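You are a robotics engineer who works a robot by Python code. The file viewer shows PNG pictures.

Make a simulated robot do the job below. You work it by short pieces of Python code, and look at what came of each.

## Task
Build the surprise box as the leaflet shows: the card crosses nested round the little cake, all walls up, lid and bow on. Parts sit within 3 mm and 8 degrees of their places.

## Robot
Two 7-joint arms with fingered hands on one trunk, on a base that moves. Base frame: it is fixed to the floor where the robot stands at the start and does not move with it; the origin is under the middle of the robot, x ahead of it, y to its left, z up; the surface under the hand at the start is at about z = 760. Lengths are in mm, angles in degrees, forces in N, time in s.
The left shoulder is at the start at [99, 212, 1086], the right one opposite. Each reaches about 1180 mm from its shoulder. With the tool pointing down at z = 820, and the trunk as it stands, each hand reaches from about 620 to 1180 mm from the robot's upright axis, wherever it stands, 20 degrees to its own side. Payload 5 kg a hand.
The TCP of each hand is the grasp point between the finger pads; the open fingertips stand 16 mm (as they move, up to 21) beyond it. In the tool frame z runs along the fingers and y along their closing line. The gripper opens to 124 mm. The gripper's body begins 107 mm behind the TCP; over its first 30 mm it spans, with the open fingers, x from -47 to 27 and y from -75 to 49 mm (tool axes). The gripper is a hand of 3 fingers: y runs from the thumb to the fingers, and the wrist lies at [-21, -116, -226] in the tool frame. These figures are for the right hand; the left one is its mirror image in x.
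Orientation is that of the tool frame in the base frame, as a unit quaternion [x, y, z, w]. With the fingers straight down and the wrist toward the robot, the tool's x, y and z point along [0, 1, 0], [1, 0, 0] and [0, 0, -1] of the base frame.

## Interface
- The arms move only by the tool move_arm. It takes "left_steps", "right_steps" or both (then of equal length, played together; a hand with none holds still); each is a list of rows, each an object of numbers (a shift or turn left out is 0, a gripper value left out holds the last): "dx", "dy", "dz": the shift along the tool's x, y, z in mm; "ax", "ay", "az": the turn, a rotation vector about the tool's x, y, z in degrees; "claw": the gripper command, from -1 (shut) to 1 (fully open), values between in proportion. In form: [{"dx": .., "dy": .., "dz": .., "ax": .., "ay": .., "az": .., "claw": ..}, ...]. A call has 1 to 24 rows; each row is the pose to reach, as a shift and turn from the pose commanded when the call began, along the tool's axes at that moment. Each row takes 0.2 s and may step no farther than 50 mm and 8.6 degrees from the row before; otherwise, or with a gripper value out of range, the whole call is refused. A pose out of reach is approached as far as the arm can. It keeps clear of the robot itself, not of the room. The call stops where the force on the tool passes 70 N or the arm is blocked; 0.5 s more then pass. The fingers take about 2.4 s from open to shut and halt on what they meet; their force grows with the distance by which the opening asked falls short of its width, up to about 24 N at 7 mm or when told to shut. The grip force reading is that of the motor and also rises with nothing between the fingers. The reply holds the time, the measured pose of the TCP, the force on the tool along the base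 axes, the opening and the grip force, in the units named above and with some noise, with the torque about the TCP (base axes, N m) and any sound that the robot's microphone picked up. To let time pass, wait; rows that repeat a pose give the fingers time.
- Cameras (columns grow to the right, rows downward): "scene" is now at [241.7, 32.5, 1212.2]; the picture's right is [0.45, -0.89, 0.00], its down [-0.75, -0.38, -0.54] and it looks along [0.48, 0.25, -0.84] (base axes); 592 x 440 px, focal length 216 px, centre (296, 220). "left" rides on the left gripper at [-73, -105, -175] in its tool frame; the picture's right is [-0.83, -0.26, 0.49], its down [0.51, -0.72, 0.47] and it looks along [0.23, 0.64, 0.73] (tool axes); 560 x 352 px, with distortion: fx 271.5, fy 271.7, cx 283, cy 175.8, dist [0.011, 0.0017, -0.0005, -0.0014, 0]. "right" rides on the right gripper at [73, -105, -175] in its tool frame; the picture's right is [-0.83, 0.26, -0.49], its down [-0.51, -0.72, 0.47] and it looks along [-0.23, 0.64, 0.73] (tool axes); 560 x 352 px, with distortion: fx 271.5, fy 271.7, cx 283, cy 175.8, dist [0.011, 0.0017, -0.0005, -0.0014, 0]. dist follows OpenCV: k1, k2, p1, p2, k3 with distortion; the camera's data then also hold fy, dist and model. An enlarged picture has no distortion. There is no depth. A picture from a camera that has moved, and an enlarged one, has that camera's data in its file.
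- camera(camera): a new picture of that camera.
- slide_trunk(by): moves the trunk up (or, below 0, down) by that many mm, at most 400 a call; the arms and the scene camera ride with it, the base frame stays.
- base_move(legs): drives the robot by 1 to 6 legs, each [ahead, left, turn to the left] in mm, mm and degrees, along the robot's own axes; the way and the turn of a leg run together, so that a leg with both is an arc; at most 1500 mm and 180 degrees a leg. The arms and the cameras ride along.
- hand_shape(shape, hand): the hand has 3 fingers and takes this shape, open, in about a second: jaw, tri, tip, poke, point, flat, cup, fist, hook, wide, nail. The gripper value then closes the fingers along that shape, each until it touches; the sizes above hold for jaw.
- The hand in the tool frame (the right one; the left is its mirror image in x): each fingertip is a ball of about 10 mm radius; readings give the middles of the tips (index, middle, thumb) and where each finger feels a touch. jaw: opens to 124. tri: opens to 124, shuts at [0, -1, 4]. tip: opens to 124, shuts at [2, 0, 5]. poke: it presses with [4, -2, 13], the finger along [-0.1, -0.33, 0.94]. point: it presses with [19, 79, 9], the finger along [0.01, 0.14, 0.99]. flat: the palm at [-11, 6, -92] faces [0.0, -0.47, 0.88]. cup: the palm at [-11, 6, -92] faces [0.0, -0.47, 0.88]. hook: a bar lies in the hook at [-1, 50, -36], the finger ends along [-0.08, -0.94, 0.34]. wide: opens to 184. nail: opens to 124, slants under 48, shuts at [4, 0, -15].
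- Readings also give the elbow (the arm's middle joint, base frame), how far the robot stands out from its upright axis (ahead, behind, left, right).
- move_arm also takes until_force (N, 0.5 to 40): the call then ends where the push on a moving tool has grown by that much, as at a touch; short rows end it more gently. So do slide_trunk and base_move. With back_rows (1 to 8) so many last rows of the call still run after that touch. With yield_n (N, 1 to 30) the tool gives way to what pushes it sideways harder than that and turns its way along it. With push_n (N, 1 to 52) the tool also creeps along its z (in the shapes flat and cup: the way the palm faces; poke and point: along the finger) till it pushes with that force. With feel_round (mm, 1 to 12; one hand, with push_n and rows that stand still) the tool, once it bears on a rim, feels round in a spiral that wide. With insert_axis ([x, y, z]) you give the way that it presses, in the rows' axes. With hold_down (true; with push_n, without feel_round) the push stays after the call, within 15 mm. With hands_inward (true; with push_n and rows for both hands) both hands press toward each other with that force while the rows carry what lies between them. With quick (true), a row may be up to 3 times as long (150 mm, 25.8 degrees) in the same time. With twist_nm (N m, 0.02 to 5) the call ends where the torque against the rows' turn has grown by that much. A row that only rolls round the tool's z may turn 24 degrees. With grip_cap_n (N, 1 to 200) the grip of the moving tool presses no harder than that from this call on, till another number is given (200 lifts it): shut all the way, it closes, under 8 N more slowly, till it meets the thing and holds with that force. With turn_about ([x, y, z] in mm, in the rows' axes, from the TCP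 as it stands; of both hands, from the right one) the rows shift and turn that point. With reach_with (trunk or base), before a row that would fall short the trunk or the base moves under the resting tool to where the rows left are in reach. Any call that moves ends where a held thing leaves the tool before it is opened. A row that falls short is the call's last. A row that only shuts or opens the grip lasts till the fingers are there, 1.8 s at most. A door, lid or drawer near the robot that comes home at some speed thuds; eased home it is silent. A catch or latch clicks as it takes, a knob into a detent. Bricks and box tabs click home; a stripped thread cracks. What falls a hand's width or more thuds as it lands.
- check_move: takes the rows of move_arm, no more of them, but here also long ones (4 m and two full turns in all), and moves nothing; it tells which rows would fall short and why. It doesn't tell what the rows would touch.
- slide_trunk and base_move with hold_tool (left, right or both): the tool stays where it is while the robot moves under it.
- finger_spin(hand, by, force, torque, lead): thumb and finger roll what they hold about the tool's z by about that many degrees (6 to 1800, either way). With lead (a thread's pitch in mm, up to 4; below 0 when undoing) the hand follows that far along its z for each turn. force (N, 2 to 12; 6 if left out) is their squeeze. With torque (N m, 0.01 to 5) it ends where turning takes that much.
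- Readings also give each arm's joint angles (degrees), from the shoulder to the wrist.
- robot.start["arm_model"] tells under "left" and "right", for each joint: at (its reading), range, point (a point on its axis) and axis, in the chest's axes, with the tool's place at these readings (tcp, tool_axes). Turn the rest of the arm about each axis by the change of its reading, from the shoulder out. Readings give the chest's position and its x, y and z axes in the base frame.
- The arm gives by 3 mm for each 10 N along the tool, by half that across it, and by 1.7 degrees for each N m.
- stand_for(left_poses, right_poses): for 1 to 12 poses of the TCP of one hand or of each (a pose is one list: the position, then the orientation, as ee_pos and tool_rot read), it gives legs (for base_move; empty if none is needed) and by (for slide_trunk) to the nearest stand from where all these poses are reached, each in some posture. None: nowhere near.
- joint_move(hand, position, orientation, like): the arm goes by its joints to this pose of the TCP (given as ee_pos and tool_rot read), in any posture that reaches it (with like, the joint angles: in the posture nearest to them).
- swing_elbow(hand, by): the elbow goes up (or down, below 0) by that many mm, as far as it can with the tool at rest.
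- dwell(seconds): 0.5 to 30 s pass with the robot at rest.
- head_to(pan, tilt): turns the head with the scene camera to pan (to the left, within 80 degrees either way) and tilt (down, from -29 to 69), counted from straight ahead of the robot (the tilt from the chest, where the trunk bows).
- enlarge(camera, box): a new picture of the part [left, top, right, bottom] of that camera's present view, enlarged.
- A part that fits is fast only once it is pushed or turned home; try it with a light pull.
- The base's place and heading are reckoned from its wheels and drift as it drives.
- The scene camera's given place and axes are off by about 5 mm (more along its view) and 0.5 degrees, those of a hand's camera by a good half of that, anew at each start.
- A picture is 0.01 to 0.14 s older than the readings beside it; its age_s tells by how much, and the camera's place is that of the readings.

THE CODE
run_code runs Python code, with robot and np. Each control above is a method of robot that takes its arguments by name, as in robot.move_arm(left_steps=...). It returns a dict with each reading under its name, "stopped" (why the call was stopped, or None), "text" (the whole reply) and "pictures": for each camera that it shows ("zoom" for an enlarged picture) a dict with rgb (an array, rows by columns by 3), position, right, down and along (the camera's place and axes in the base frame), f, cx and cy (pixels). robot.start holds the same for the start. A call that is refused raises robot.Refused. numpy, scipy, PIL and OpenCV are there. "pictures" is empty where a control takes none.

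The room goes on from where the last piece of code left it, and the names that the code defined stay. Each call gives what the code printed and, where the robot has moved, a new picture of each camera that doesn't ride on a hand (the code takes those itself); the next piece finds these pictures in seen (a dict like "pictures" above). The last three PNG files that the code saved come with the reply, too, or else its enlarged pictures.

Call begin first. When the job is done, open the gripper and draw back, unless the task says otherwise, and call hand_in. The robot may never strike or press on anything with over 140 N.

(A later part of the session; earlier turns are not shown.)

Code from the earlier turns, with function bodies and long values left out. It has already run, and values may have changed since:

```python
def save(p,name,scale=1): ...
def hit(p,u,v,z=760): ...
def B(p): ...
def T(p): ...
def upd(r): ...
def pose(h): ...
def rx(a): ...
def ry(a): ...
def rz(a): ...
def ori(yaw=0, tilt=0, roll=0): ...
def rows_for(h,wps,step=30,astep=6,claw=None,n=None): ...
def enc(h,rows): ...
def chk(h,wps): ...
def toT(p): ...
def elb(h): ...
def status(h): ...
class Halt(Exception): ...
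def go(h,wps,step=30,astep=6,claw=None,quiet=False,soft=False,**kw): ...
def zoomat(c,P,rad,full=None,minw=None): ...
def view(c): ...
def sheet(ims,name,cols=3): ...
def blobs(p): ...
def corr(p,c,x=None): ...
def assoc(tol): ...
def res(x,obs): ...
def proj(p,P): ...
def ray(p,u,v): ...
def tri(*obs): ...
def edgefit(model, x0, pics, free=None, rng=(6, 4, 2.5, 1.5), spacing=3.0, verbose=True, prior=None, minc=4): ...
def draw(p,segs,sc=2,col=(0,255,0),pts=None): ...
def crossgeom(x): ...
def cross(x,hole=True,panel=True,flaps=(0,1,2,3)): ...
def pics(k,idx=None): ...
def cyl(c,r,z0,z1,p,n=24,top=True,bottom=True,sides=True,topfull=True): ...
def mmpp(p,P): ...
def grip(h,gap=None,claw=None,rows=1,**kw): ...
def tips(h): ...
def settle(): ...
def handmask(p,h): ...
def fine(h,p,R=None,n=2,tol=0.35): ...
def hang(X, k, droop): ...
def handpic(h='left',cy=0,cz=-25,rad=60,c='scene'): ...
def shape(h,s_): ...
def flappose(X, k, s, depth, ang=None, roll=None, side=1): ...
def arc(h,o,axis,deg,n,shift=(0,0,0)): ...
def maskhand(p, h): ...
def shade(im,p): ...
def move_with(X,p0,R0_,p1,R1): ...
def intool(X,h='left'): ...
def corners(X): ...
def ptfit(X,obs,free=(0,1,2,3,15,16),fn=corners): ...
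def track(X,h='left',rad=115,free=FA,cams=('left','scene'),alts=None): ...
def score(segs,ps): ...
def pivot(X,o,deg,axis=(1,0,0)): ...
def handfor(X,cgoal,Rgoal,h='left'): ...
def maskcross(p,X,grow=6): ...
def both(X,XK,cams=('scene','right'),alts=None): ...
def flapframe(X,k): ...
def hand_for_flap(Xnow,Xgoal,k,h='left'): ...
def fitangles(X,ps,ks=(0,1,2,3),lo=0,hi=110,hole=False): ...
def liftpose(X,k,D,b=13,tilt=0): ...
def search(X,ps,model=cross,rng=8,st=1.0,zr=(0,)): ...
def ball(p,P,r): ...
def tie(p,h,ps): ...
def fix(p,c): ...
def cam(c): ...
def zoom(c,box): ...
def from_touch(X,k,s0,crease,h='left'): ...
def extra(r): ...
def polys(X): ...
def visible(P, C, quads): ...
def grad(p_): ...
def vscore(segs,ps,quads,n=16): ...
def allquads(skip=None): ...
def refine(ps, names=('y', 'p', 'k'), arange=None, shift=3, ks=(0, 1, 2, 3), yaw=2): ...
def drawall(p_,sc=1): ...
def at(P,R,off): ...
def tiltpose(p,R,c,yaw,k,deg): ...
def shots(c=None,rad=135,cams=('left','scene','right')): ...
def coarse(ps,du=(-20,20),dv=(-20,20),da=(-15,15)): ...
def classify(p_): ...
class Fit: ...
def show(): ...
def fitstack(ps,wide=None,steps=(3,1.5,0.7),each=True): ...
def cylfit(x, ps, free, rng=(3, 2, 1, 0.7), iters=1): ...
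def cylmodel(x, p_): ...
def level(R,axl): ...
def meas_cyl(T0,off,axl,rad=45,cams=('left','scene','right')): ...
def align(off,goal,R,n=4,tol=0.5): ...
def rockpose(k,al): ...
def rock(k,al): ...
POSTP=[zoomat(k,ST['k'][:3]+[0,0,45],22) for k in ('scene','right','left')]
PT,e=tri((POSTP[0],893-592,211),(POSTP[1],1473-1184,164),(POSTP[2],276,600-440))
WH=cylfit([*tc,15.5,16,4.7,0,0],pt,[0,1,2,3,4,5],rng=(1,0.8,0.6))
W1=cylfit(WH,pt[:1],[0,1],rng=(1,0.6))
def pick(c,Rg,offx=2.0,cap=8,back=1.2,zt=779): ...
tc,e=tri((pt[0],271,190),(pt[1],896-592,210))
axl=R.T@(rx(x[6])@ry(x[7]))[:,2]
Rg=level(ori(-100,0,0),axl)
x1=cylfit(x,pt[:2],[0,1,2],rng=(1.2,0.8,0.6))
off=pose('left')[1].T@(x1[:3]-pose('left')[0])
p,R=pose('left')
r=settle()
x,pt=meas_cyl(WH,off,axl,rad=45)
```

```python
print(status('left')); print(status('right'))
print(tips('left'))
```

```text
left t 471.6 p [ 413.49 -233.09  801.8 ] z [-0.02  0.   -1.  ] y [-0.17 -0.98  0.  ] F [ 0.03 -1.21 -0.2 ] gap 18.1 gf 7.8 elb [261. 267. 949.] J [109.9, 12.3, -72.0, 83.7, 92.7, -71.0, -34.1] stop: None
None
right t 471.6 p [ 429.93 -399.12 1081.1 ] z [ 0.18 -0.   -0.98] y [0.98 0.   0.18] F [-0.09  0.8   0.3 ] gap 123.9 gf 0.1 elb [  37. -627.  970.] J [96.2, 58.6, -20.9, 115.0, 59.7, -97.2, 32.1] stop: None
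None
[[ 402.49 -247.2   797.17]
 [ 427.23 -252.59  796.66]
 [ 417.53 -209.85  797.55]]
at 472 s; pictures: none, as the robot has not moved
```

```python
for g in (24,28,32,37):
    r=grip('left',gap=g,rows=1); status('left'); print(r.get('left_touch'))
p,R=pose('left')
go('left',[(p+[0,0,15],R)],step=3)
go('left',[(p+[0,0,70],R)],step=10)
settle()
ps=[zoomat(k,[416.6,-231.8,790],60) for k in ('left','scene','right')]
sheet(ps,'a.png',3)
```

```text
left t 473.1 p [ 413.53 -233.    801.6 ] z [-0.02  0.   -1.  ] y [-0.17 -0.98  0.  ] F [ 0.22  0.78 -0.1 ] gap 24.5 gf 0.0 elb [261. 267. 949.] J [109.9, 12.3, -72.0, 83.7, 92.7, -71.0, -34.1] stop: None
None
left t 473.7 p [ 413.49 -233.09  801.7 ] z [-0.02  0.   -1.  ] y [-0.17 -0.98  0.  ] F [ 0.26  0.11 -0.1 ] gap 27.6 gf 0.1 elb [261. 267. 949.] J [109.9, 12.3, -72.0, 83.7, 92.7, -71.0, -34.1] stop: None
None
left t 474.3 p [ 413.49 -233.09  801.7 ] z [-0.02  0.   -1.  ] y [-0.17 -0.98  0.  ] F [ 0.22  0.78 -0.1 ] gap 31.1 gf 0.1 elb [261. 267. 949.] J [109.9, 12.3, -72.0, 83.7, 92.7, -71.0, -34.1] stop: None
None
left t 474.9 p [ 413.49 -233.09  801.7 ] z [-0.02  0.   -1.  ] y [-0.17 -0.98  0.  ] F [ 0.05 -0.13  1.4 ] gap 36.0 gf 0.1 elb [261. 267. 949.] J [109.9, 12.3, -72.0, 83.7, 92.7, -71.0, -34.1] stop: None
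None
left t 476.2 p [ 412.92 -233.18  815.1 ] z [-0.02  0.   -1.  ] y [-0.17 -0.98  0.  ] F [-0.09  0.04 -0.3 ] gap 36.3 gf 0.0 elb [260. 266. 954.] J [110.7, 12.2, -71.4, 84.0, 93.1, -71.9, -33.5] stop: None
left t 477.9 p [ 414.86 -233.46  872.8 ] z [-0.02  0.   -1.  ] y [-0.17 -0.98  0.  ] F [-0.25 -0.33  0.3 ] gap 36.3 gf 0.0 elb [270. 259. 985.] J [114.3, 11.7, -69.5, 83.8, 95.4, -74.6, -31.7] stop: None
at 478 s; pictures: scene, a.png
```

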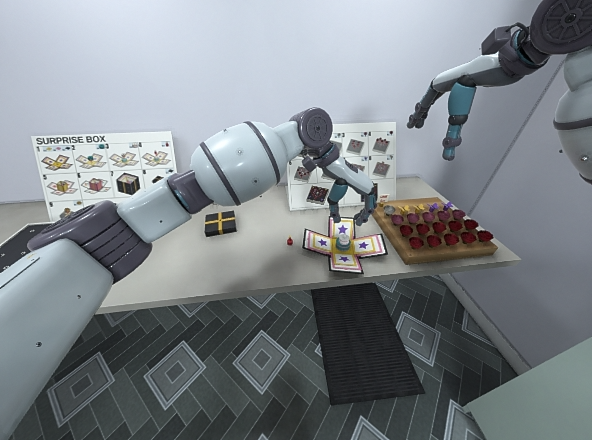

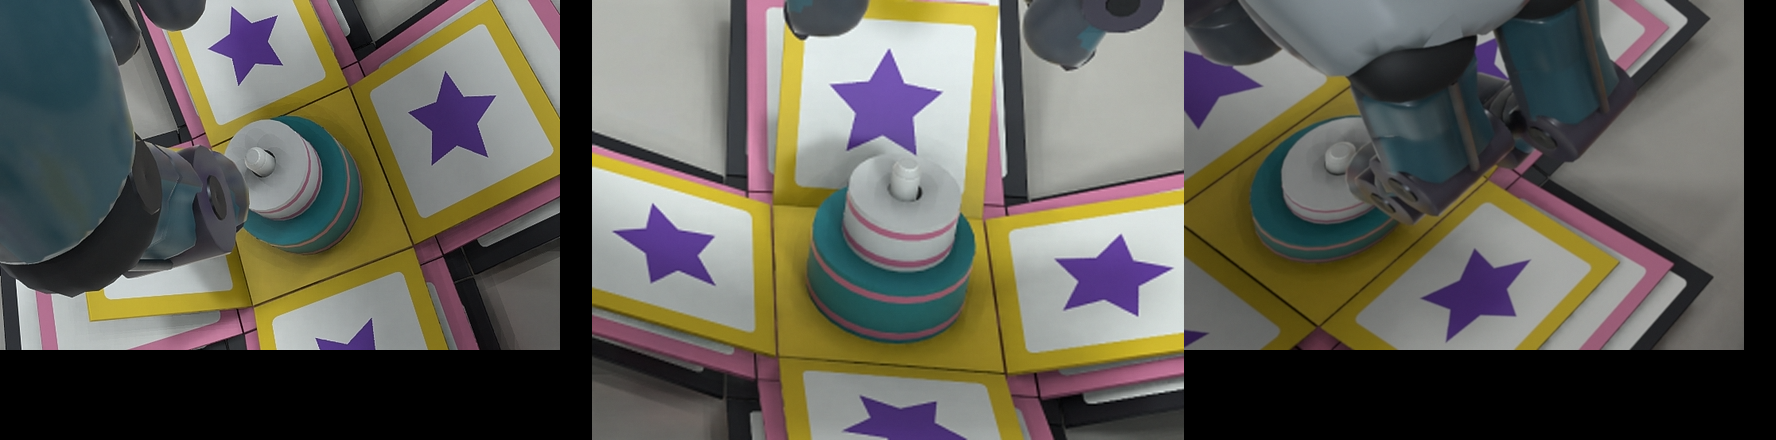

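```python
a=zoomat('scene',[455,-76,775],32)
b=zoom('scene',[30,128,180,240])
sheet([a,b],'a.png',2)
```

```text
at 478 s; pictures: a.png
```

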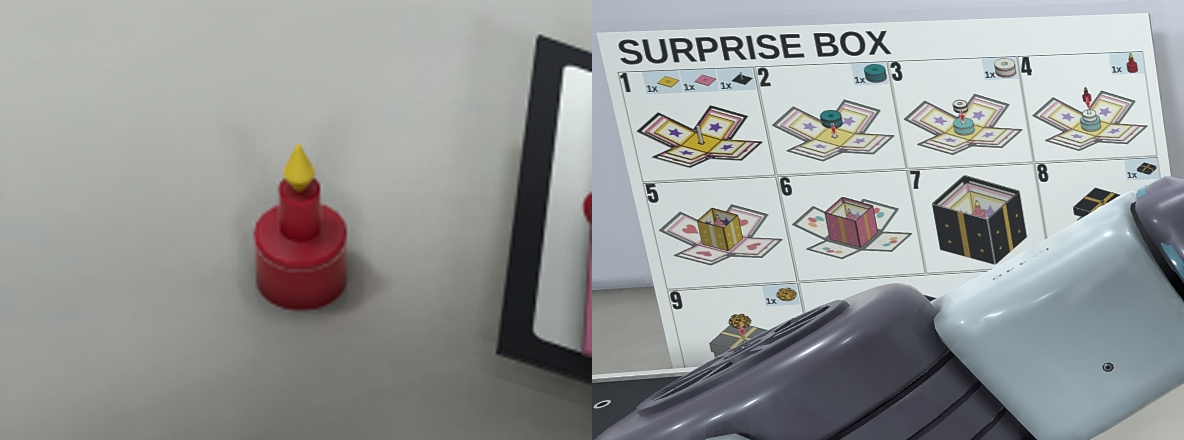

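```python
p,R=pose('left')
go('left',[(p+[0,0,30],R),(np.array([455,-76,900.]),ori(-90))],step=25)
for sh in ('tri','tip'):
    shape('left',sh)
    for g in (50,35,25,18,12,6,0):
        r=grip('left',gap=g,rows=1,grip_cap_n=8); r=settle()
        print(sh,g,r['left_opening'] if 'left_opening' in r else [k for k in r if 'left' in k],np.round(r['left_fingertips'],1).tolist())
    if sh=='tri':
        grip('left',gap=14); a=zoomat('left',pose('left')[0],45); a2=zoomat('scene',pose('left')[0],45)
grip('left',gap=14); b=zoomat('left',pose('left')[0],45); b2=zoomat('scene',pose('left')[0],45)
sheet([a,a2,b,b2],'a.png',2)
```

```text
left t 480.6 p [454.85 -75.53 899.3 ] z [ 0. -0. -1.] y [ 0. -1.  0.] F [-0.49 -0.12  0.3 ] gap 36.3 gf 0.1 elb [233. 386. 988.] J [113.8, 27.3, -65.0, 91.3, 96.4, -76.4, -29.4] stop: None
tri 50 ['left_ee_pos', 'left_tool_rot', 'left_contact_force', 'left_mean force', 'left_moment', 'left_finger_gap', 'left_grip_force', 'left_shape', 'left_fingertips', 'left_joint angles', 'left_elbow', 'trunk travel left (down, up)'] [[-13.1, 34.6, 4.6], [12.2, 36.0, 4.9], [-0.1, -36.2, 3.4]]
tri 35 ['left_ee_pos', 'left_tool_rot', 'left_contact_force', 'left_mean force', 'left_moment', 'left_finger_gap', 'left_grip_force', 'left_shape', 'left_fingertips', 'left_joint angles', 'left_elbow', 'trunk travel left (down, up)'] [[-12.9, 26.8, 4.6], [12.3, 27.1, 4.4], [0.1, -28.3, 3.9]]
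tri 25 ['left_ee_pos', 'left_tool_rot', 'left_contact_force', 'left_mean force', 'left_moment', 'left_finger_gap', 'left_grip_force', 'left_shape', 'left_fingertips', 'left_joint angles', 'left_elbow', 'trunk travel left (down, up)'] [[-13.2, 21.1, 5.2], [12.4, 22.5, 4.1], [0.2, -23.9, 4.6]]
tri 18 ['left_ee_pos', 'left_tool_rot', 'left_contact_force', 'left_mean force', 'left_moment', 'left_finger_gap', 'left_grip_force', 'left_shape', 'left_fingertips', 'left_joint angles', 'left_elbow', 'trunk travel left (down, up)'] [[-12.0, 18.4, 5.1], [11.7, 19.4, 5.3], [-0.4, -20.1, 3.9]]
tri 12 ['left_ee_pos', 'left_tool_rot', 'left_contact_force', 'left_mean force', 'left_moment', 'left_finger_gap', 'left_grip_force', 'left_shape', 'left_fingertips', 'left_joint angles', 'left_elbow', 'trunk travel left (down, up)'] [[-11.9, 15.3, 5.1], [12.4, 14.6, 4.1], [-0.5, -17.6, 3.2]]
tri 6 ['left_ee_pos', 'left_tool_rot', 'left_contact_force', 'left_mean force', 'left_moment', 'left_finger_gap', 'left_grip_force', 'left_shape', 'left_fingertips', 'left_joint angles', 'left_elbow', 'trunk travel left (down, up)'] [[-11.8, 12.0, 5.1], [11.7, 12.2, 4.0], [-0.8, -14.7, 4.4]]
tri 0 ['left_ee_pos', 'left_tool_rot', 'left_contact_force', 'left_mean force', 'left_moment', 'left_finger_gap', 'left_grip_force', 'left_shape', 'left_fingertips', 'left_joint angles', 'left_elbow', 'trunk travel left (down, up)'] [[-11.9, 5.6, 5.2], [12.9, 7.3, 4.7], [-0.6, -6.1, 4.2]]
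tip 50 ['left_ee_pos', 'left_tool_rot', 'left_contact_force', 'left_mean force', 'left_moment', 'left_finger_gap', 'left_grip_force', 'left_shape', 'left_fingertips', 'left_joint angles', 'left_elbow', 'trunk travel left (down, up)'] [[-1.0, 33.7, 5.6], [13.0, -4.4, -56.0], [-0.4, -36.2, 3.7]]
tip 35 ['left_ee_pos', 'left_tool_rot', 'left_contact_force', 'left_mean force', 'left_moment', 'left_finger_gap', 'left_grip_force', 'left_shape', 'left_fingertips', 'left_joint angles', 'left_elbow', 'trunk travel left (down, up)'] [[-1.1, 26.6, 4.9], [12.5, -4.3, -56.5], [0.4, -29.1, 4.6]]
tip 25 ['left_ee_pos', 'left_tool_rot', 'left_contact_force', 'left_mean force', 'left_moment', 'left_finger_gap', 'left_grip_force', 'left_shape', 'left_fingertips', 'left_joint angles', 'left_elbow', 'trunk travel left (down, up)'] [[-2.7, 22.0, 5.6], [13.4, -4.2, -56.9], [-0.6, -23.0, 2.6]]
tip 18 ['left_ee_pos', 'left_tool_rot', 'left_contact_force', 'left_mean force', 'left_moment', 'left_finger_gap', 'left_grip_force', 'left_shape', 'left_fingertips', 'left_joint angles', 'left_elbow', 'trunk travel left (down, up)'] [[-1.7, 18.9, 5.7], [13.1, -4.2, -56.9], [0.0, -20.1, 4.2]]
tip 12 ['left_ee_pos', 'left_tool_rot', 'left_contact_force', 'left_mean force', 'left_moment', 'left_finger_gap', 'left_grip_force', 'left_shape', 'left_fingertips', 'left_joint angles', 'left_elbow', 'trunk travel left (down, up)'] [[-3.0, 15.7, 5.1], [13.3, -3.6, -56.6], [-0.1, -17.7, 3.7]]
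tip 6 ['left_ee_pos', 'left_tool_rot', 'left_contact_force', 'left_mean force', 'left_moment', 'left_finger_gap', 'left_grip_force', 'left_shape', 'left_fingertips', 'left_joint angles', 'left_elbow', 'trunk travel left (down, up)'] [[-3.3, 13.4, 4.8], [13.1, -4.0, -57.0], [0.7, -14.1, 3.7]]
tip 0 ['left_ee_pos', 'left_tool_rot', 'left_contact_force', 'left_mean force', 'left_moment', 'left_finger_gap', 'left_grip_force', 'left_shape', 'left_fingertips', 'left_joint angles', 'left_elbow', 'trunk travel left (down, up)'] [[-4.3, 6.3, 6.1], [12.7, -3.9, -62.9], [-0.5, -7.3, 3.9]]
at 510 s; pictures: scene, a.png
```

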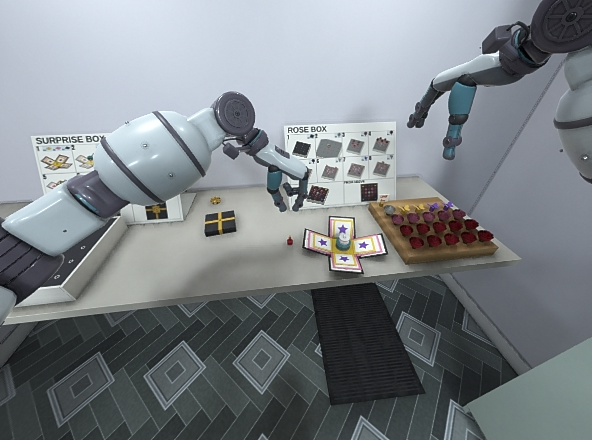

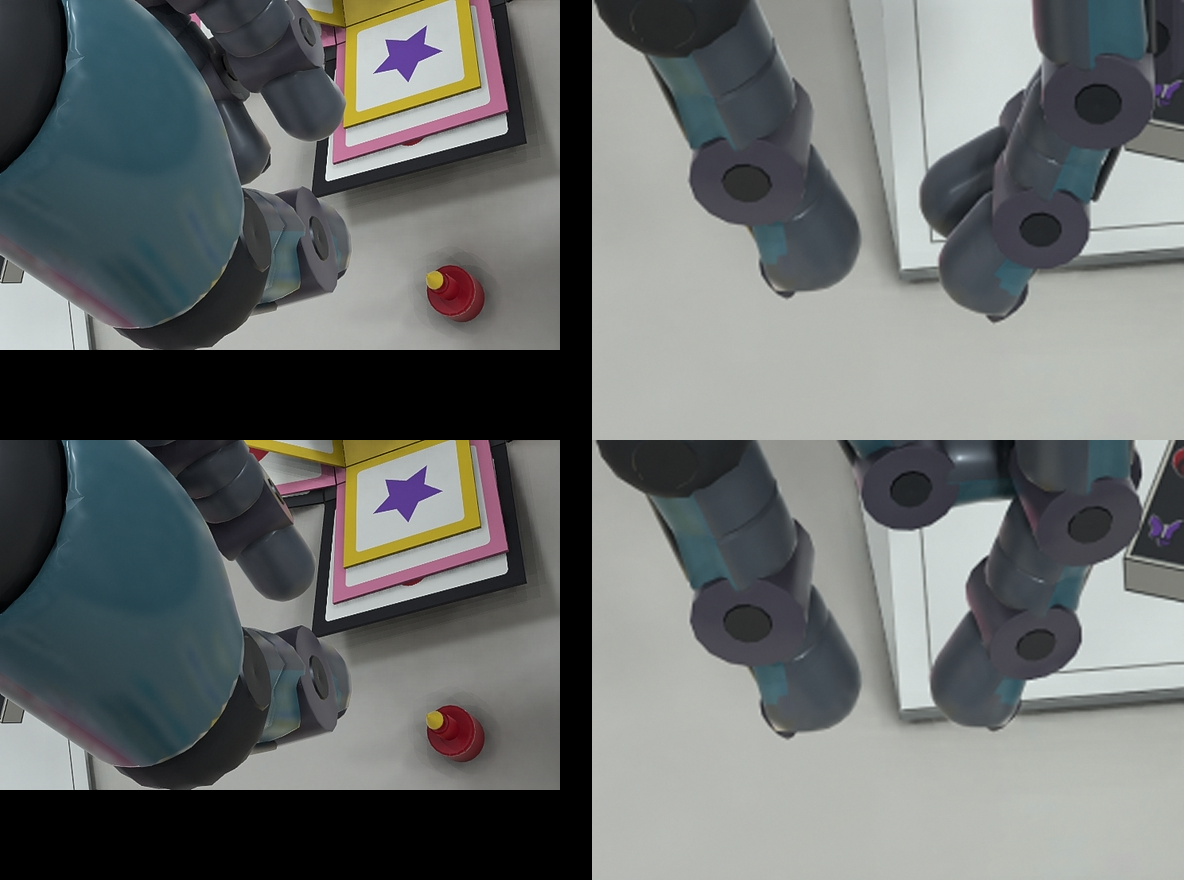

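```python
shape('left','tri'); grip('left',gap=40)
go('left',[(np.array([440,-76,850.]),ori(-100))],step=20); settle()
ps=[maskhand(z_,'left') for z_ in [zoomat(k,[455,-76,772],28) for k in ('left','scene','right')] if z_ is not None]
print(len(ps))
x=np.array([455,-76,772.4,9,12,0,0,0.])
sheet([draw(p_,cylmodel(x,p_),1) for p_ in ps],'a.png',3)
```

```text
left t 513.9 p [440.64 -75.47 849.6 ] z [ 0.  0. -1.] y [-0.17 -0.99 -0.  ] F [ 0.16 -0.39 -0.7 ] gap 40.4 gf 0.1 elb [227. 385. 964.] J [110.5, 26.9, -66.1, 90.6, 98.8, -77.5, -40.5] stop: None
2
at 514 s; pictures: scene, a.png
```

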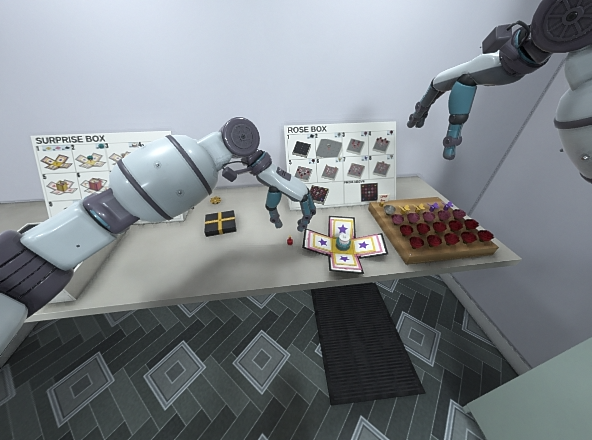

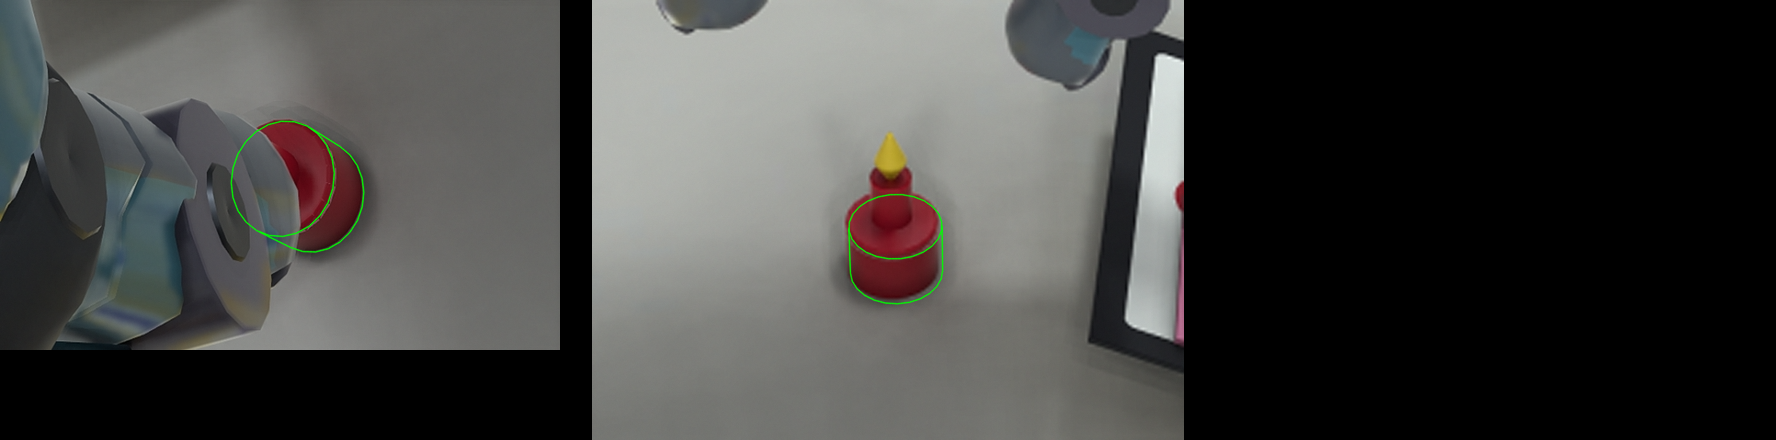

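```python
CA=np.array([455.3,-75.8,772.4,9,12,0,0,0.])
Rg=ori(-16)
go('left',[(np.array([453,-76,850.]),Rg)],step=20,astep=7); grip('left',gap=30)
pg=at([CA[0],CA[1],779],Rg,[0.0,1.8,0])
go('left',[(pg+[0,0,35],Rg)],step=12,quiet=True); fine('left',pg+[0,0,28],Rg,n=1)
go('left',[(pg+[0,0,10],Rg)],step=6,quiet=True); fine('left',pg+[0,0,5],Rg,n=1)
r=go('left',[(pg+[0,0,-7],Rg)],step=1.0,until_force=1.5,quiet=True); zb=pose('left')[0][2]; print('touch z',zb,r['stopped'])
fine('left',[pg[0],pg[1],zb+0.8],Rg,n=2)
print(tips('left'))
ps=[z_ for z_ in [zoomat(k,[455,-76,772],40) for k in ('left','scene')] if z_ is not None]
sheet([draw(p_,cylmodel(CA,p_),1) for p_ in ps],'a.png',2)
```

```text
left t 517.4 p [452.35 -75.77 850.4 ] z [-0. -0. -1.] y [ 0.96 -0.28 -0.  ] F [0.51 0.44 0.1 ] gap 40.4 gf 0.2 elb [230. 393. 975.] J [112.8, 28.3, -72.9, 109.6, 49.4, -85.2, 59.9] stop: None
left t 521.3 p [454.   -76.25 806.3 ] z [-0.  0. -1.] y [ 0.96 -0.27 -0.  ] F [-0.05  0.13  0.3 ] gap 30.5 gf 0.1 elb [223. 394. 956.] J [109.8, 28.6, -75.0, 109.1, 45.8, -82.6, 60.6] stop: None
left t 523.9 p [453.17 -75.14 785.6 ] z [ 0. -0. -1.] y [ 0.96 -0.28  0.  ] F [ 0.21  0.24 -0.8 ] gap 30.5 gf 0.0 elb [217. 397. 944.] J [108.1, 28.8, -75.7, 109.0, 43.9, -81.3, 60.6] stop: None
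  >> stopped in row 12 (left hand): the force on the tool changed by as much as was asked; the commanded pose now lies on the row's line, as far along as the tool got
touch z 776.7 stopped in row 12 (left hand): the force on the tool changed by as much as was asked; the commanded pose now lies on the row's line, as far along as the tool got
left t 529.3 p [455.53 -74.95 776.6 ] z [-0.  0. -1.] y [ 0.96 -0.28 -0.  ] F [ 0.08 -0.58 -0.2 ] gap 31.5 gf 0.0 elb [214. 395. 940.] J [107.4, 28.7, -75.7, 108.4, 43.4, -80.9, 60.4] stop: None
[[476.73 -92.7  770.8 ]
 [482.08 -70.1  772.68]
 [431.07 -68.03 773.71]]
at 529 s; pictures: scene, a.png
```

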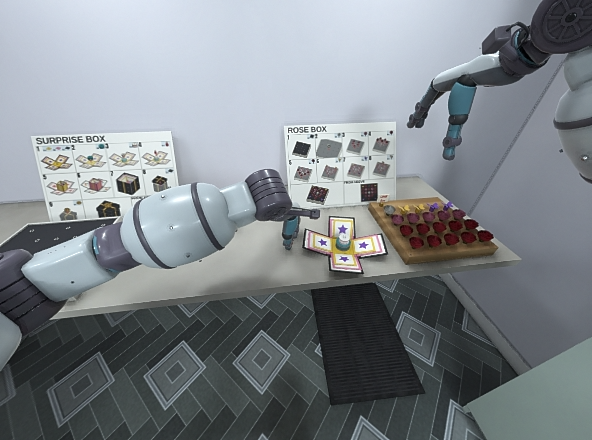

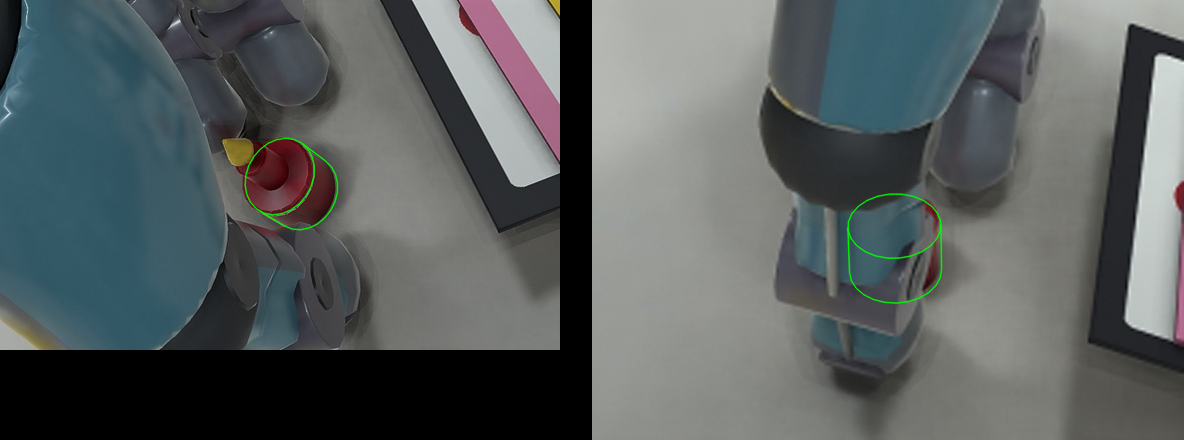

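```python
r=grip('left',gap=2,rows=3,grip_cap_n=5); status('left'); print(r['left_fingertips'],r.get('left_touch'))
a=[zoomat(k,[455,-76,775],30) for k in ('left','scene')]
p,R=pose('left'); go('left',[(p+[0,0,15],R)],step=4); r=settle(); print(r['left_fingertips'],r.get('left_touch'))
b=[zoomat(k,pose('left')[0],30) for k in ('left','scene')]
sheet(a+b,'a.png',2)
```

```text
left t 531.2 p [455.49 -75.04 776.6 ] z [-0.  0. -1.] y [ 0.96 -0.28 -0.  ] F [ 0.54 -0.01  0.1 ] gap 10.8 gf 3.4 elb [214. 395. 940.] J [107.4, 28.7, -75.7, 108.4, 43.4, -80.9, 60.4] stop: None
[[-12.8, 13.6, 5.0], [11.6, 12.8, 5.0], [0.2, -15.7, 2.7]] [[-6.7, 8.1, 5.4], [5.9, 8.1, 3.2], [-0.5, -7.0, 3.5]]
left t 532.5 p [454.82 -75.08 790.8 ] z [-0.  0. -1.] y [ 0.96 -0.28 -0.  ] F [-0.    0.76  1.  ] gap 9.6 gf 5.2 elb [218. 394. 944.] J [108.3, 28.6, -74.8, 108.7, 44.5, -82.0, 60.1] stop: None
[[-12.3, 13.4, 5.8], [12.5, 13.6, 4.7], [-1.3, -16.9, 4.2]] [[-6.8, 7.6, 5.0], [5.9, 7.8, 4.2], [-0.7, -6.8, 4.0]]
at 533 s; pictures: scene, a.png
```

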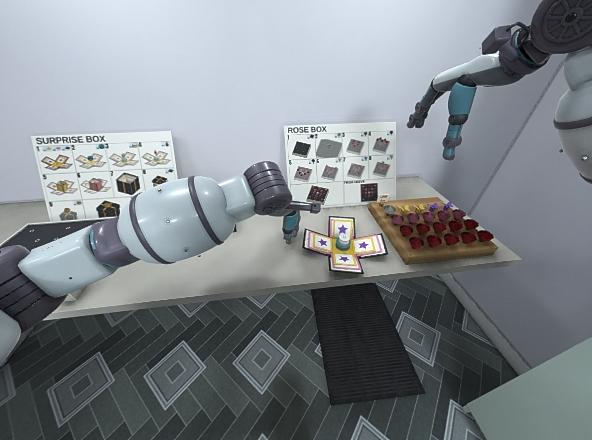

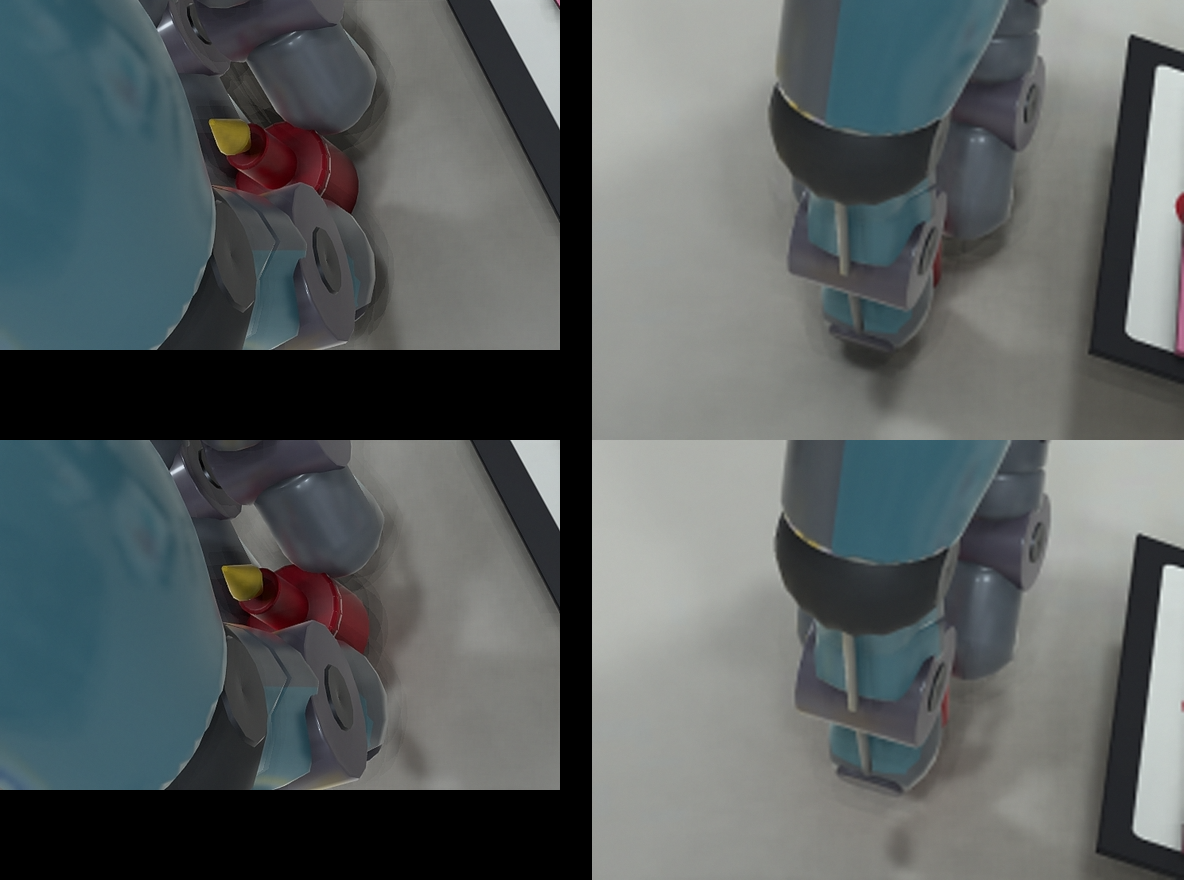

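```python
p,R=pose('left'); Rg=ori(-100)
go('left',[(p+[0,0,70],R),(np.array([440,-140,865.]),ori(-60)),(np.array([416.6,-230,850.]),Rg)],step=15,astep=5)
r=settle(); print(r.get('left_touch'))
off=np.array([-0.45,1.85,4.2]); axl=np.array([0,0,-1.])
def candle_model(x,p_):
    Rr=rx(x[6])@ry(x[7]); a=Rr[:,2]; x2=np.array(x,float); x2[:3]=x[:3]+a*13; x2[3]=3.9; x2[4]=13
    return np.concatenate([cylmodel(x,p_),cylmodel(x2,p_)])
x,ps=meas_cyl(CA,off,axl,rad=42)
POST=np.array([*PT[:3],4,8,0,0,0])
sheet([draw(p_,np.concatenate([candle_model(x,p_),cylmodel(POST,p_)]),1) for p_ in ps]+ps,'a.png',3)
```

```text
left t 538.1 p [ 415.91 -230.21  850.9 ] z [ 0.01 -0.   -1.  ] y [-0.17 -0.98  0.  ] F [1.13 0.61 0.4 ] gap 9.3 gf 5.1 elb [260. 265. 966.] J [111.9, 12.3, -68.9, 84.8, 92.7, -74.0, -32.4] stop: None
[[-7.0, 7.7, 4.9], [6.1, 8.1, 4.7], [-0.9, -6.9, 3.6]]
at 539 s; pictures: scene, a.png
```

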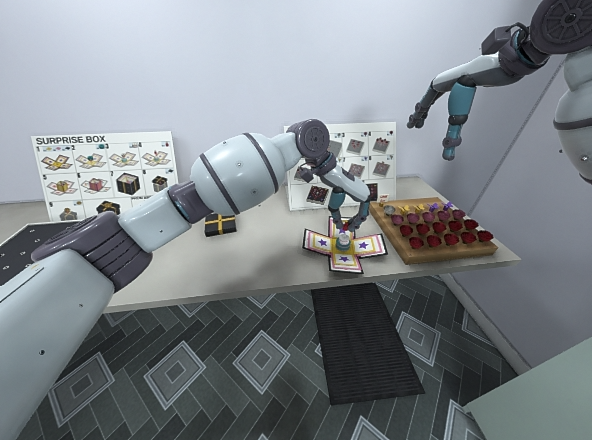

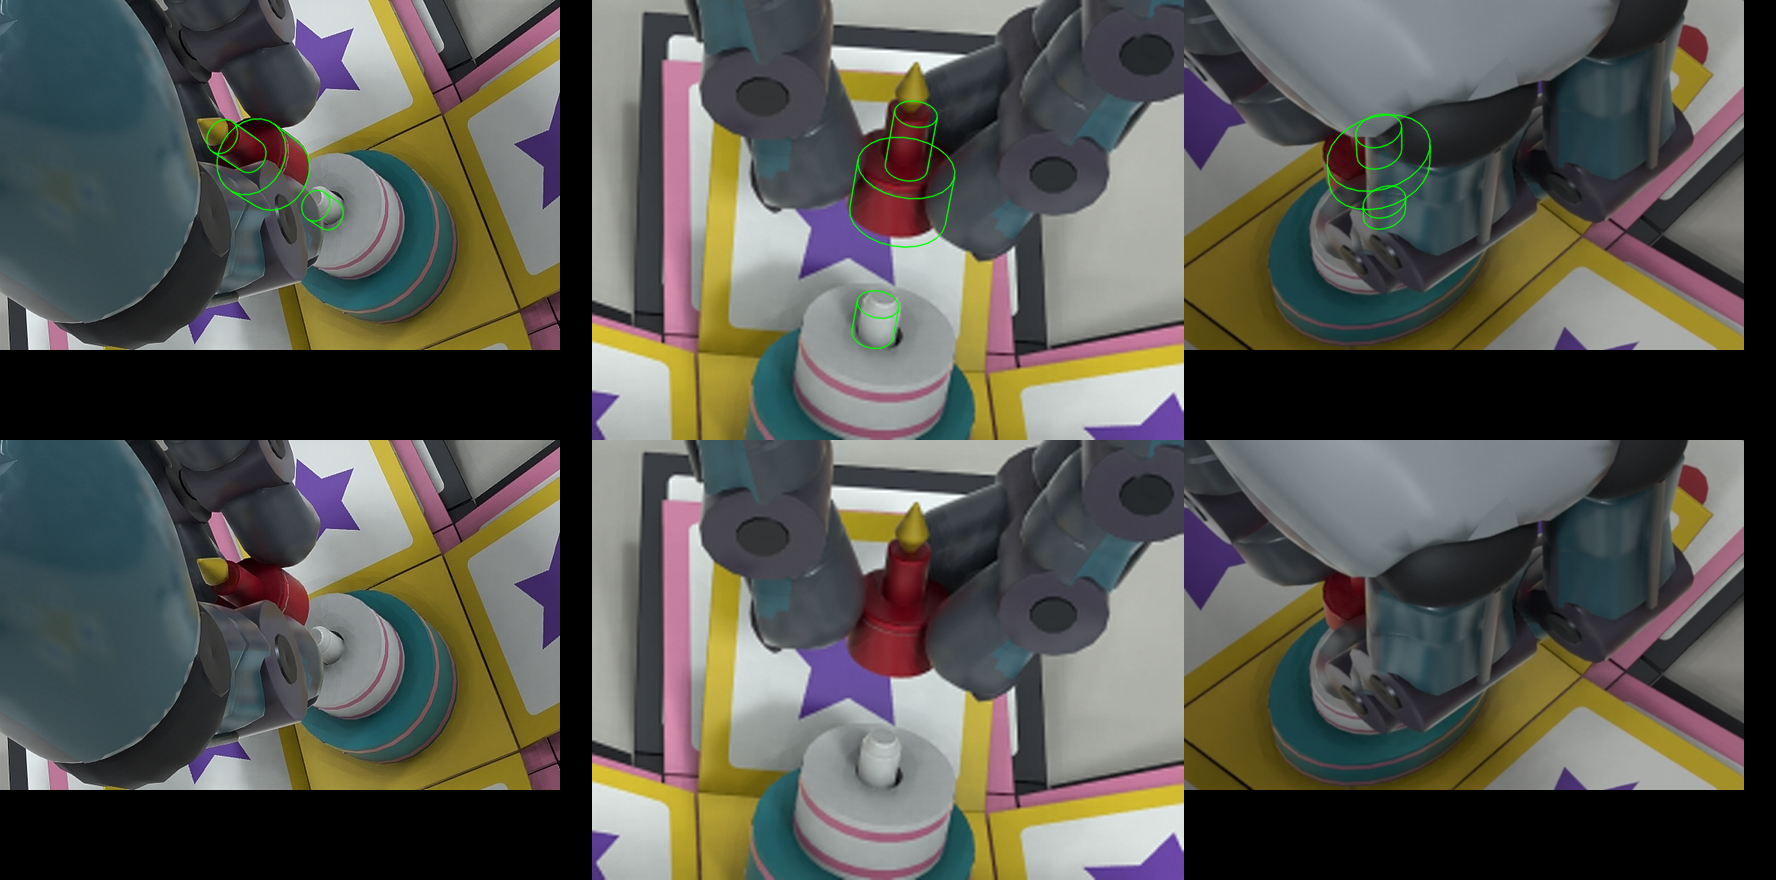

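```python
go('left',[(np.array([416.3,-230.3,836.]),Rg)],step=5); settle()
x,ps=meas_cyl(CA,off,axl,rad=30,cams=('left','scene'))
ps=[zoomat(k,x[:3]+[0,0,-6],33) for k in ('left','scene')]
sheet([draw(p_,None,1.5) for p_ in ps]+[draw(p_,np.concatenate([candle_model(x,p_),cylmodel(POST,p_)]),1.5) for p_ in ps],'a.png',2)
print(x)
```

```text
left t 539.7 p [ 417.04 -229.6   836.9 ] z [-0.  0. -1.] y [-0.18 -0.98 -0.  ] F [0.45 0.03 0.3 ] gap 9.3 gf 4.8 elb [259. 262. 959.] J [111.5, 12.1, -70.0, 84.0, 92.9, -73.5, -33.4] stop: None
[ 416.25 -231.32  832.69    9.     12.      0.      0.29    0.15]
at 540 s; pictures: scene, a.png
```

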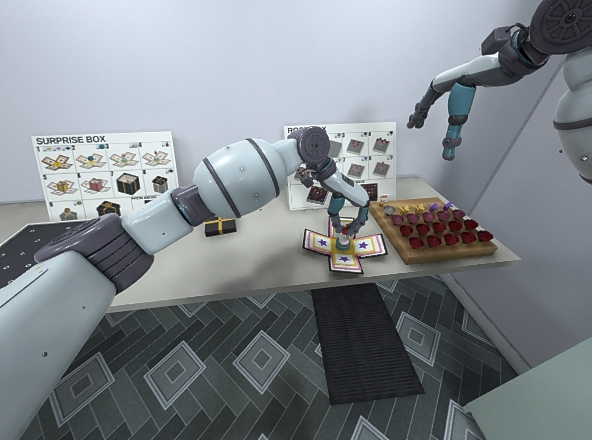

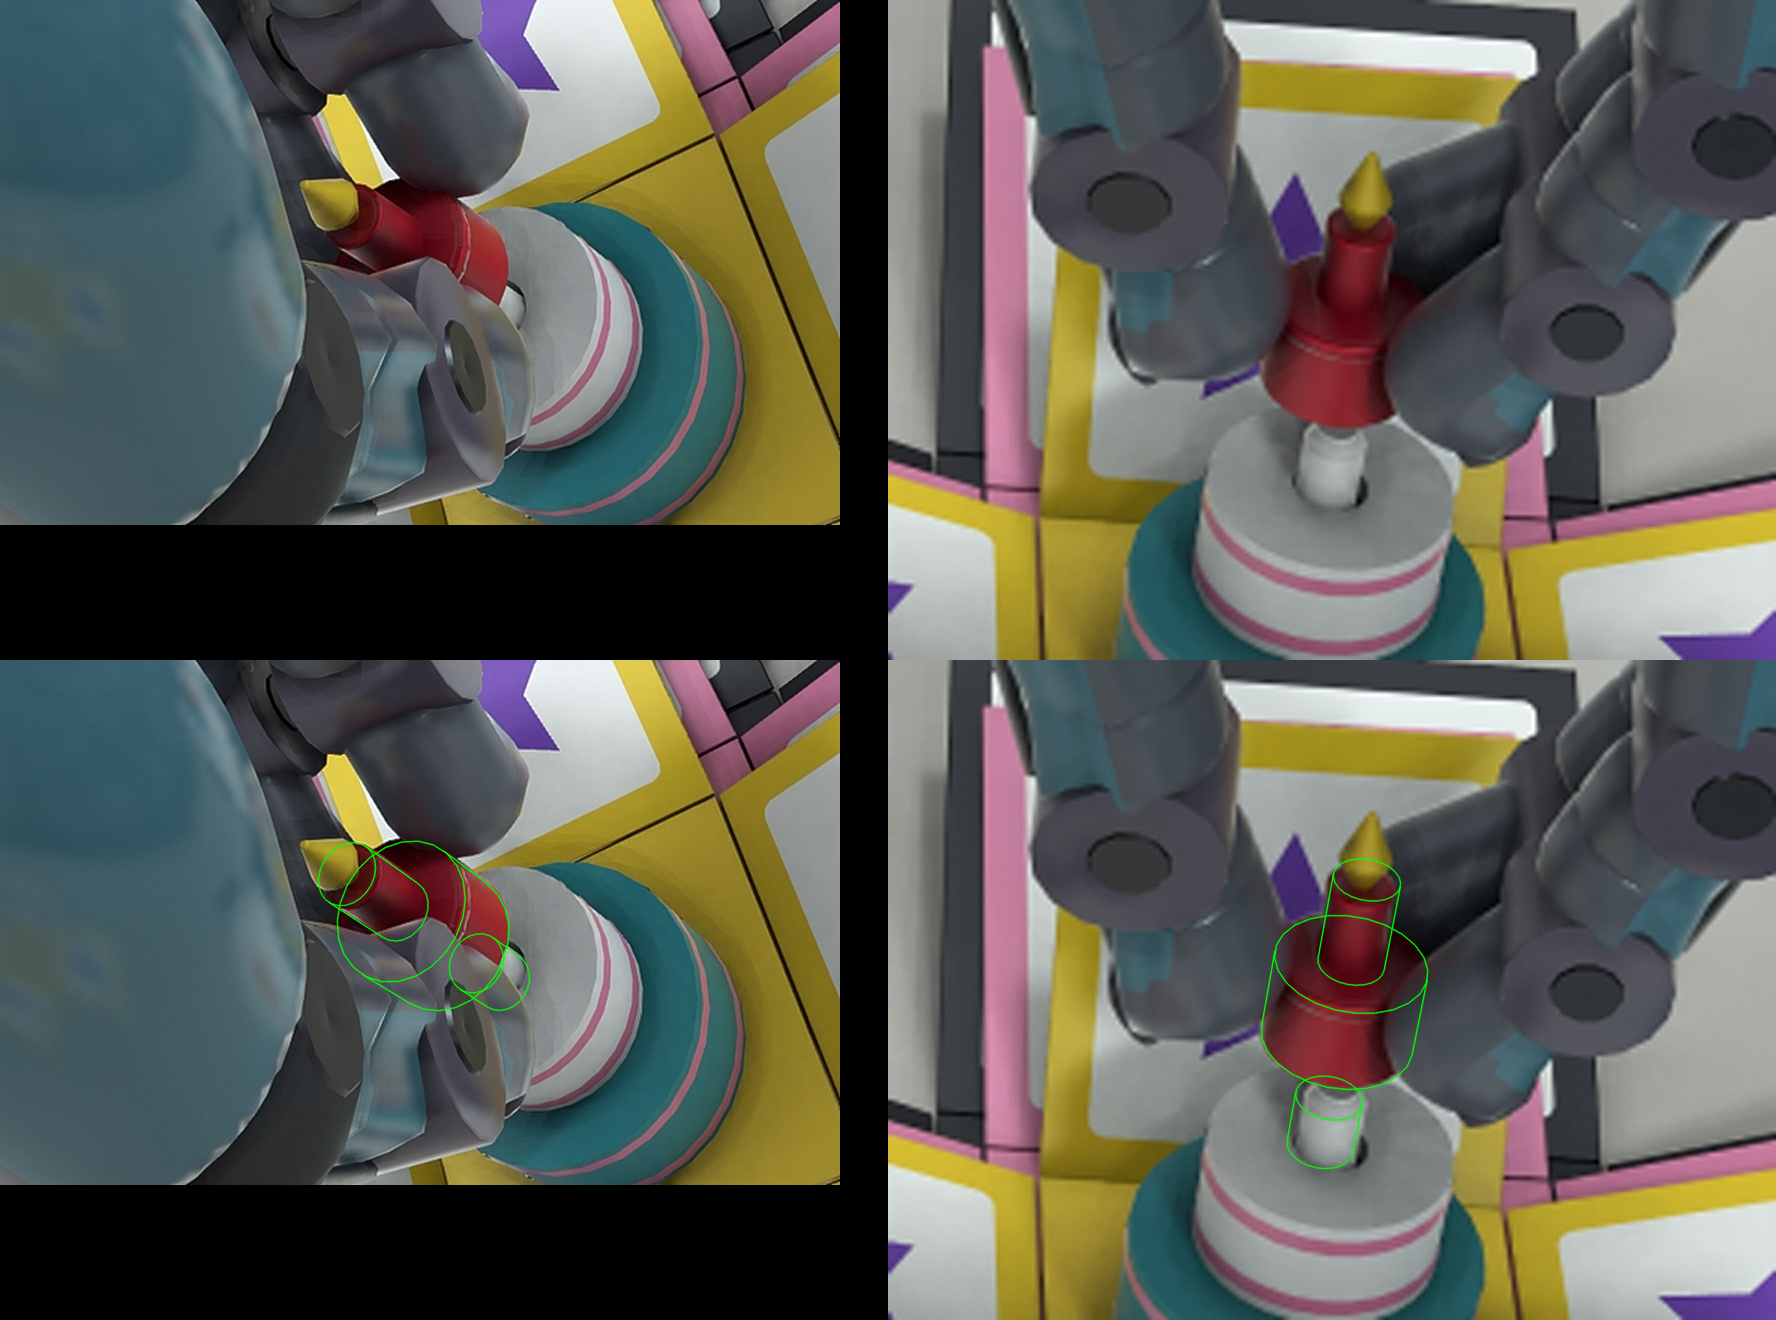

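```python
goal=np.array([416.5,-232.3,826.0])
align(off,goal,Rg)
a=[zoomat(k,goal+[0,0,-6],33) for k in ('left','scene')]
p,R=pose('left'); print(p)
r=go('left',[(p+[0,0,-14.5],Rg)],step=0.8,until_force=1.5); r=settle(); status('left'); print(r.get('left_touch'))
p,R=pose('left'); print('candle top',p+R@off)
b=[zoomat(k,goal+[0,0,-6],33) for k in ('left','scene')]
sheet(a+b,'a.png',2)
```

```text
aligned [ 0.17 -0.21  0.21]
[ 417.42 -230.74  830.4 ]
left t 548.2 p [ 418.23 -231.41  815.8 ] z [ 0.01  0.   -1.  ] y [-0.17 -0.98 -0.01] F [ 0.46 -0.2   0.9 ] gap 10.1 gf 5.0 elb [257. 263. 950.] J [110.1, 12.2, -70.4, 84.1, 91.5, -72.5, -33.7] stop: None
left t 548.7 p [ 418.27 -231.32  815.6 ] z [ 0.01  0.   -1.  ] y [-0.17 -0.98 -0.01] F [-0.23  0.75  0.6 ] gap 10.2 gf 4.7 elb [257. 263. 950.] J [110.1, 12.2, -70.4, 84.1, 91.5, -72.5, -33.7] stop: None
[[-7.0, 8.0, 5.3], [6.2, 7.3, 3.3], [-1.1, -6.9, 3.9]]
candle top [ 417.52 -233.04  811.39]
at 549 s; pictures: scene, a.png
```

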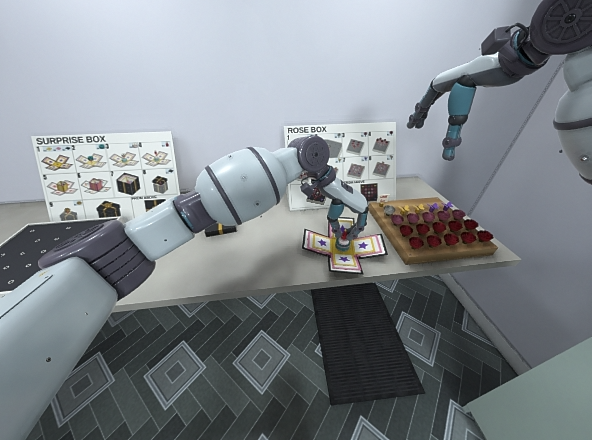

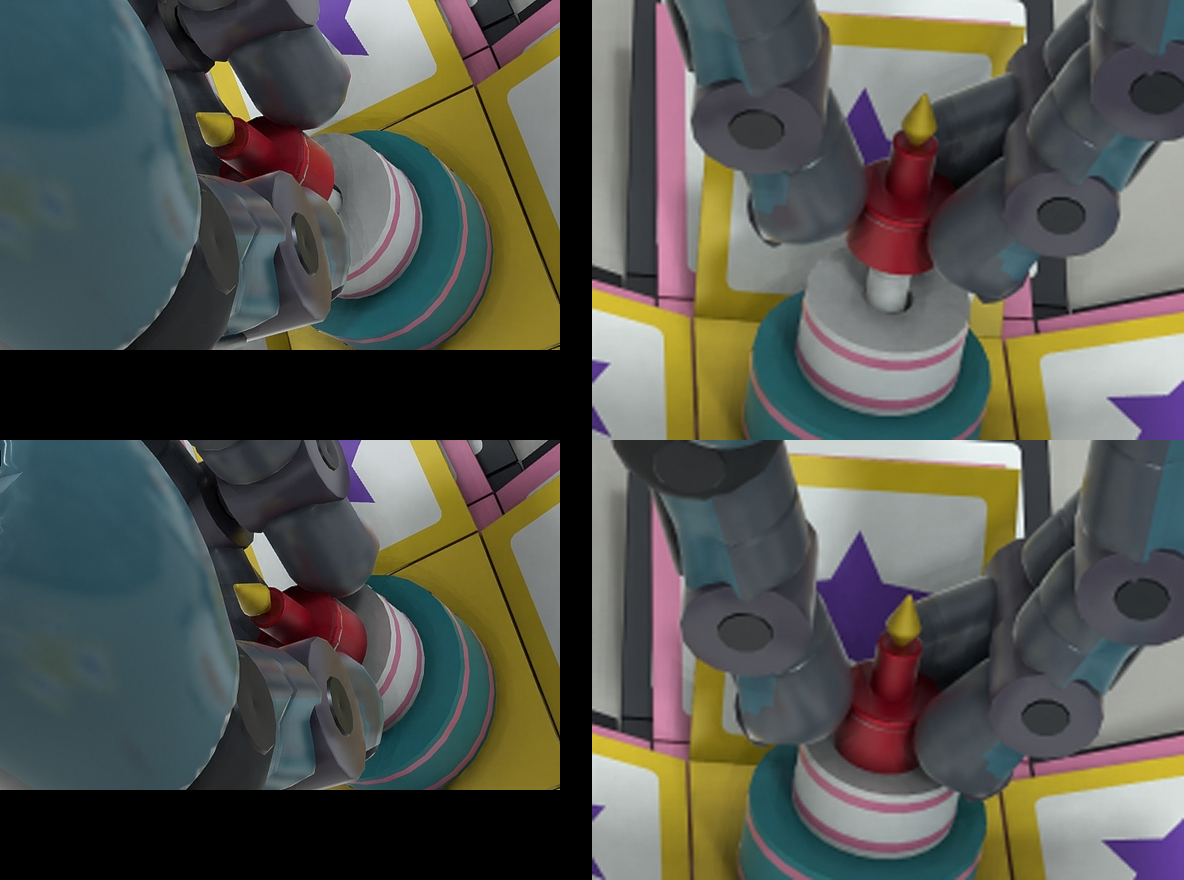

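```python
p,R=pose('left')
r=go('left',[(p+[0,0,-3],R)],step=0.4,until_force=2.5); r=settle(); status('left'); print(r.get('left_touch'))
c=[zoomat(k,goal+[0,0,-16],33) for k in ('left','scene')]
sheet(c,'a.png',2)
```

```text
>> heard: snap | stopped in row 5 (left hand): the force on the tool changed by as much as was asked; the commanded pose now lies on the row's line, as far along as the tool got
left t 550.3 p [ 418.23 -231.41  816.  ] z [ 0.01  0.   -1.  ] y [-0.17 -0.98 -0.01] F [ 0.23 -0.75  1.6 ] gap 10.2 gf 5.1 elb [257. 263. 950.] J [110.1, 12.2, -70.4, 84.1, 91.5, -72.5, -33.7] stop: stopped in row 5 (left hand): the force on the tool changed by as much as was asked; the commanded pose now lies on the row's line, as far along as the tool got
left t 550.8 p [ 417.99 -231.2   816.2 ] z [ 0.01  0.   -1.  ] y [-0.17 -0.98 -0.01] F [-0.66  0.5   1.2 ] gap 9.0 gf 4.1 elb [257. 263. 950.] J [110.1, 12.2, -70.3, 84.2, 91.5, -72.5, -33.7] stop: None
[[-7.0, 8.3, 4.5], [5.3, 8.3, 4.8], [-0.7, -7.7, 5.3]]
at 551 s; pictures: scene, a.png
```

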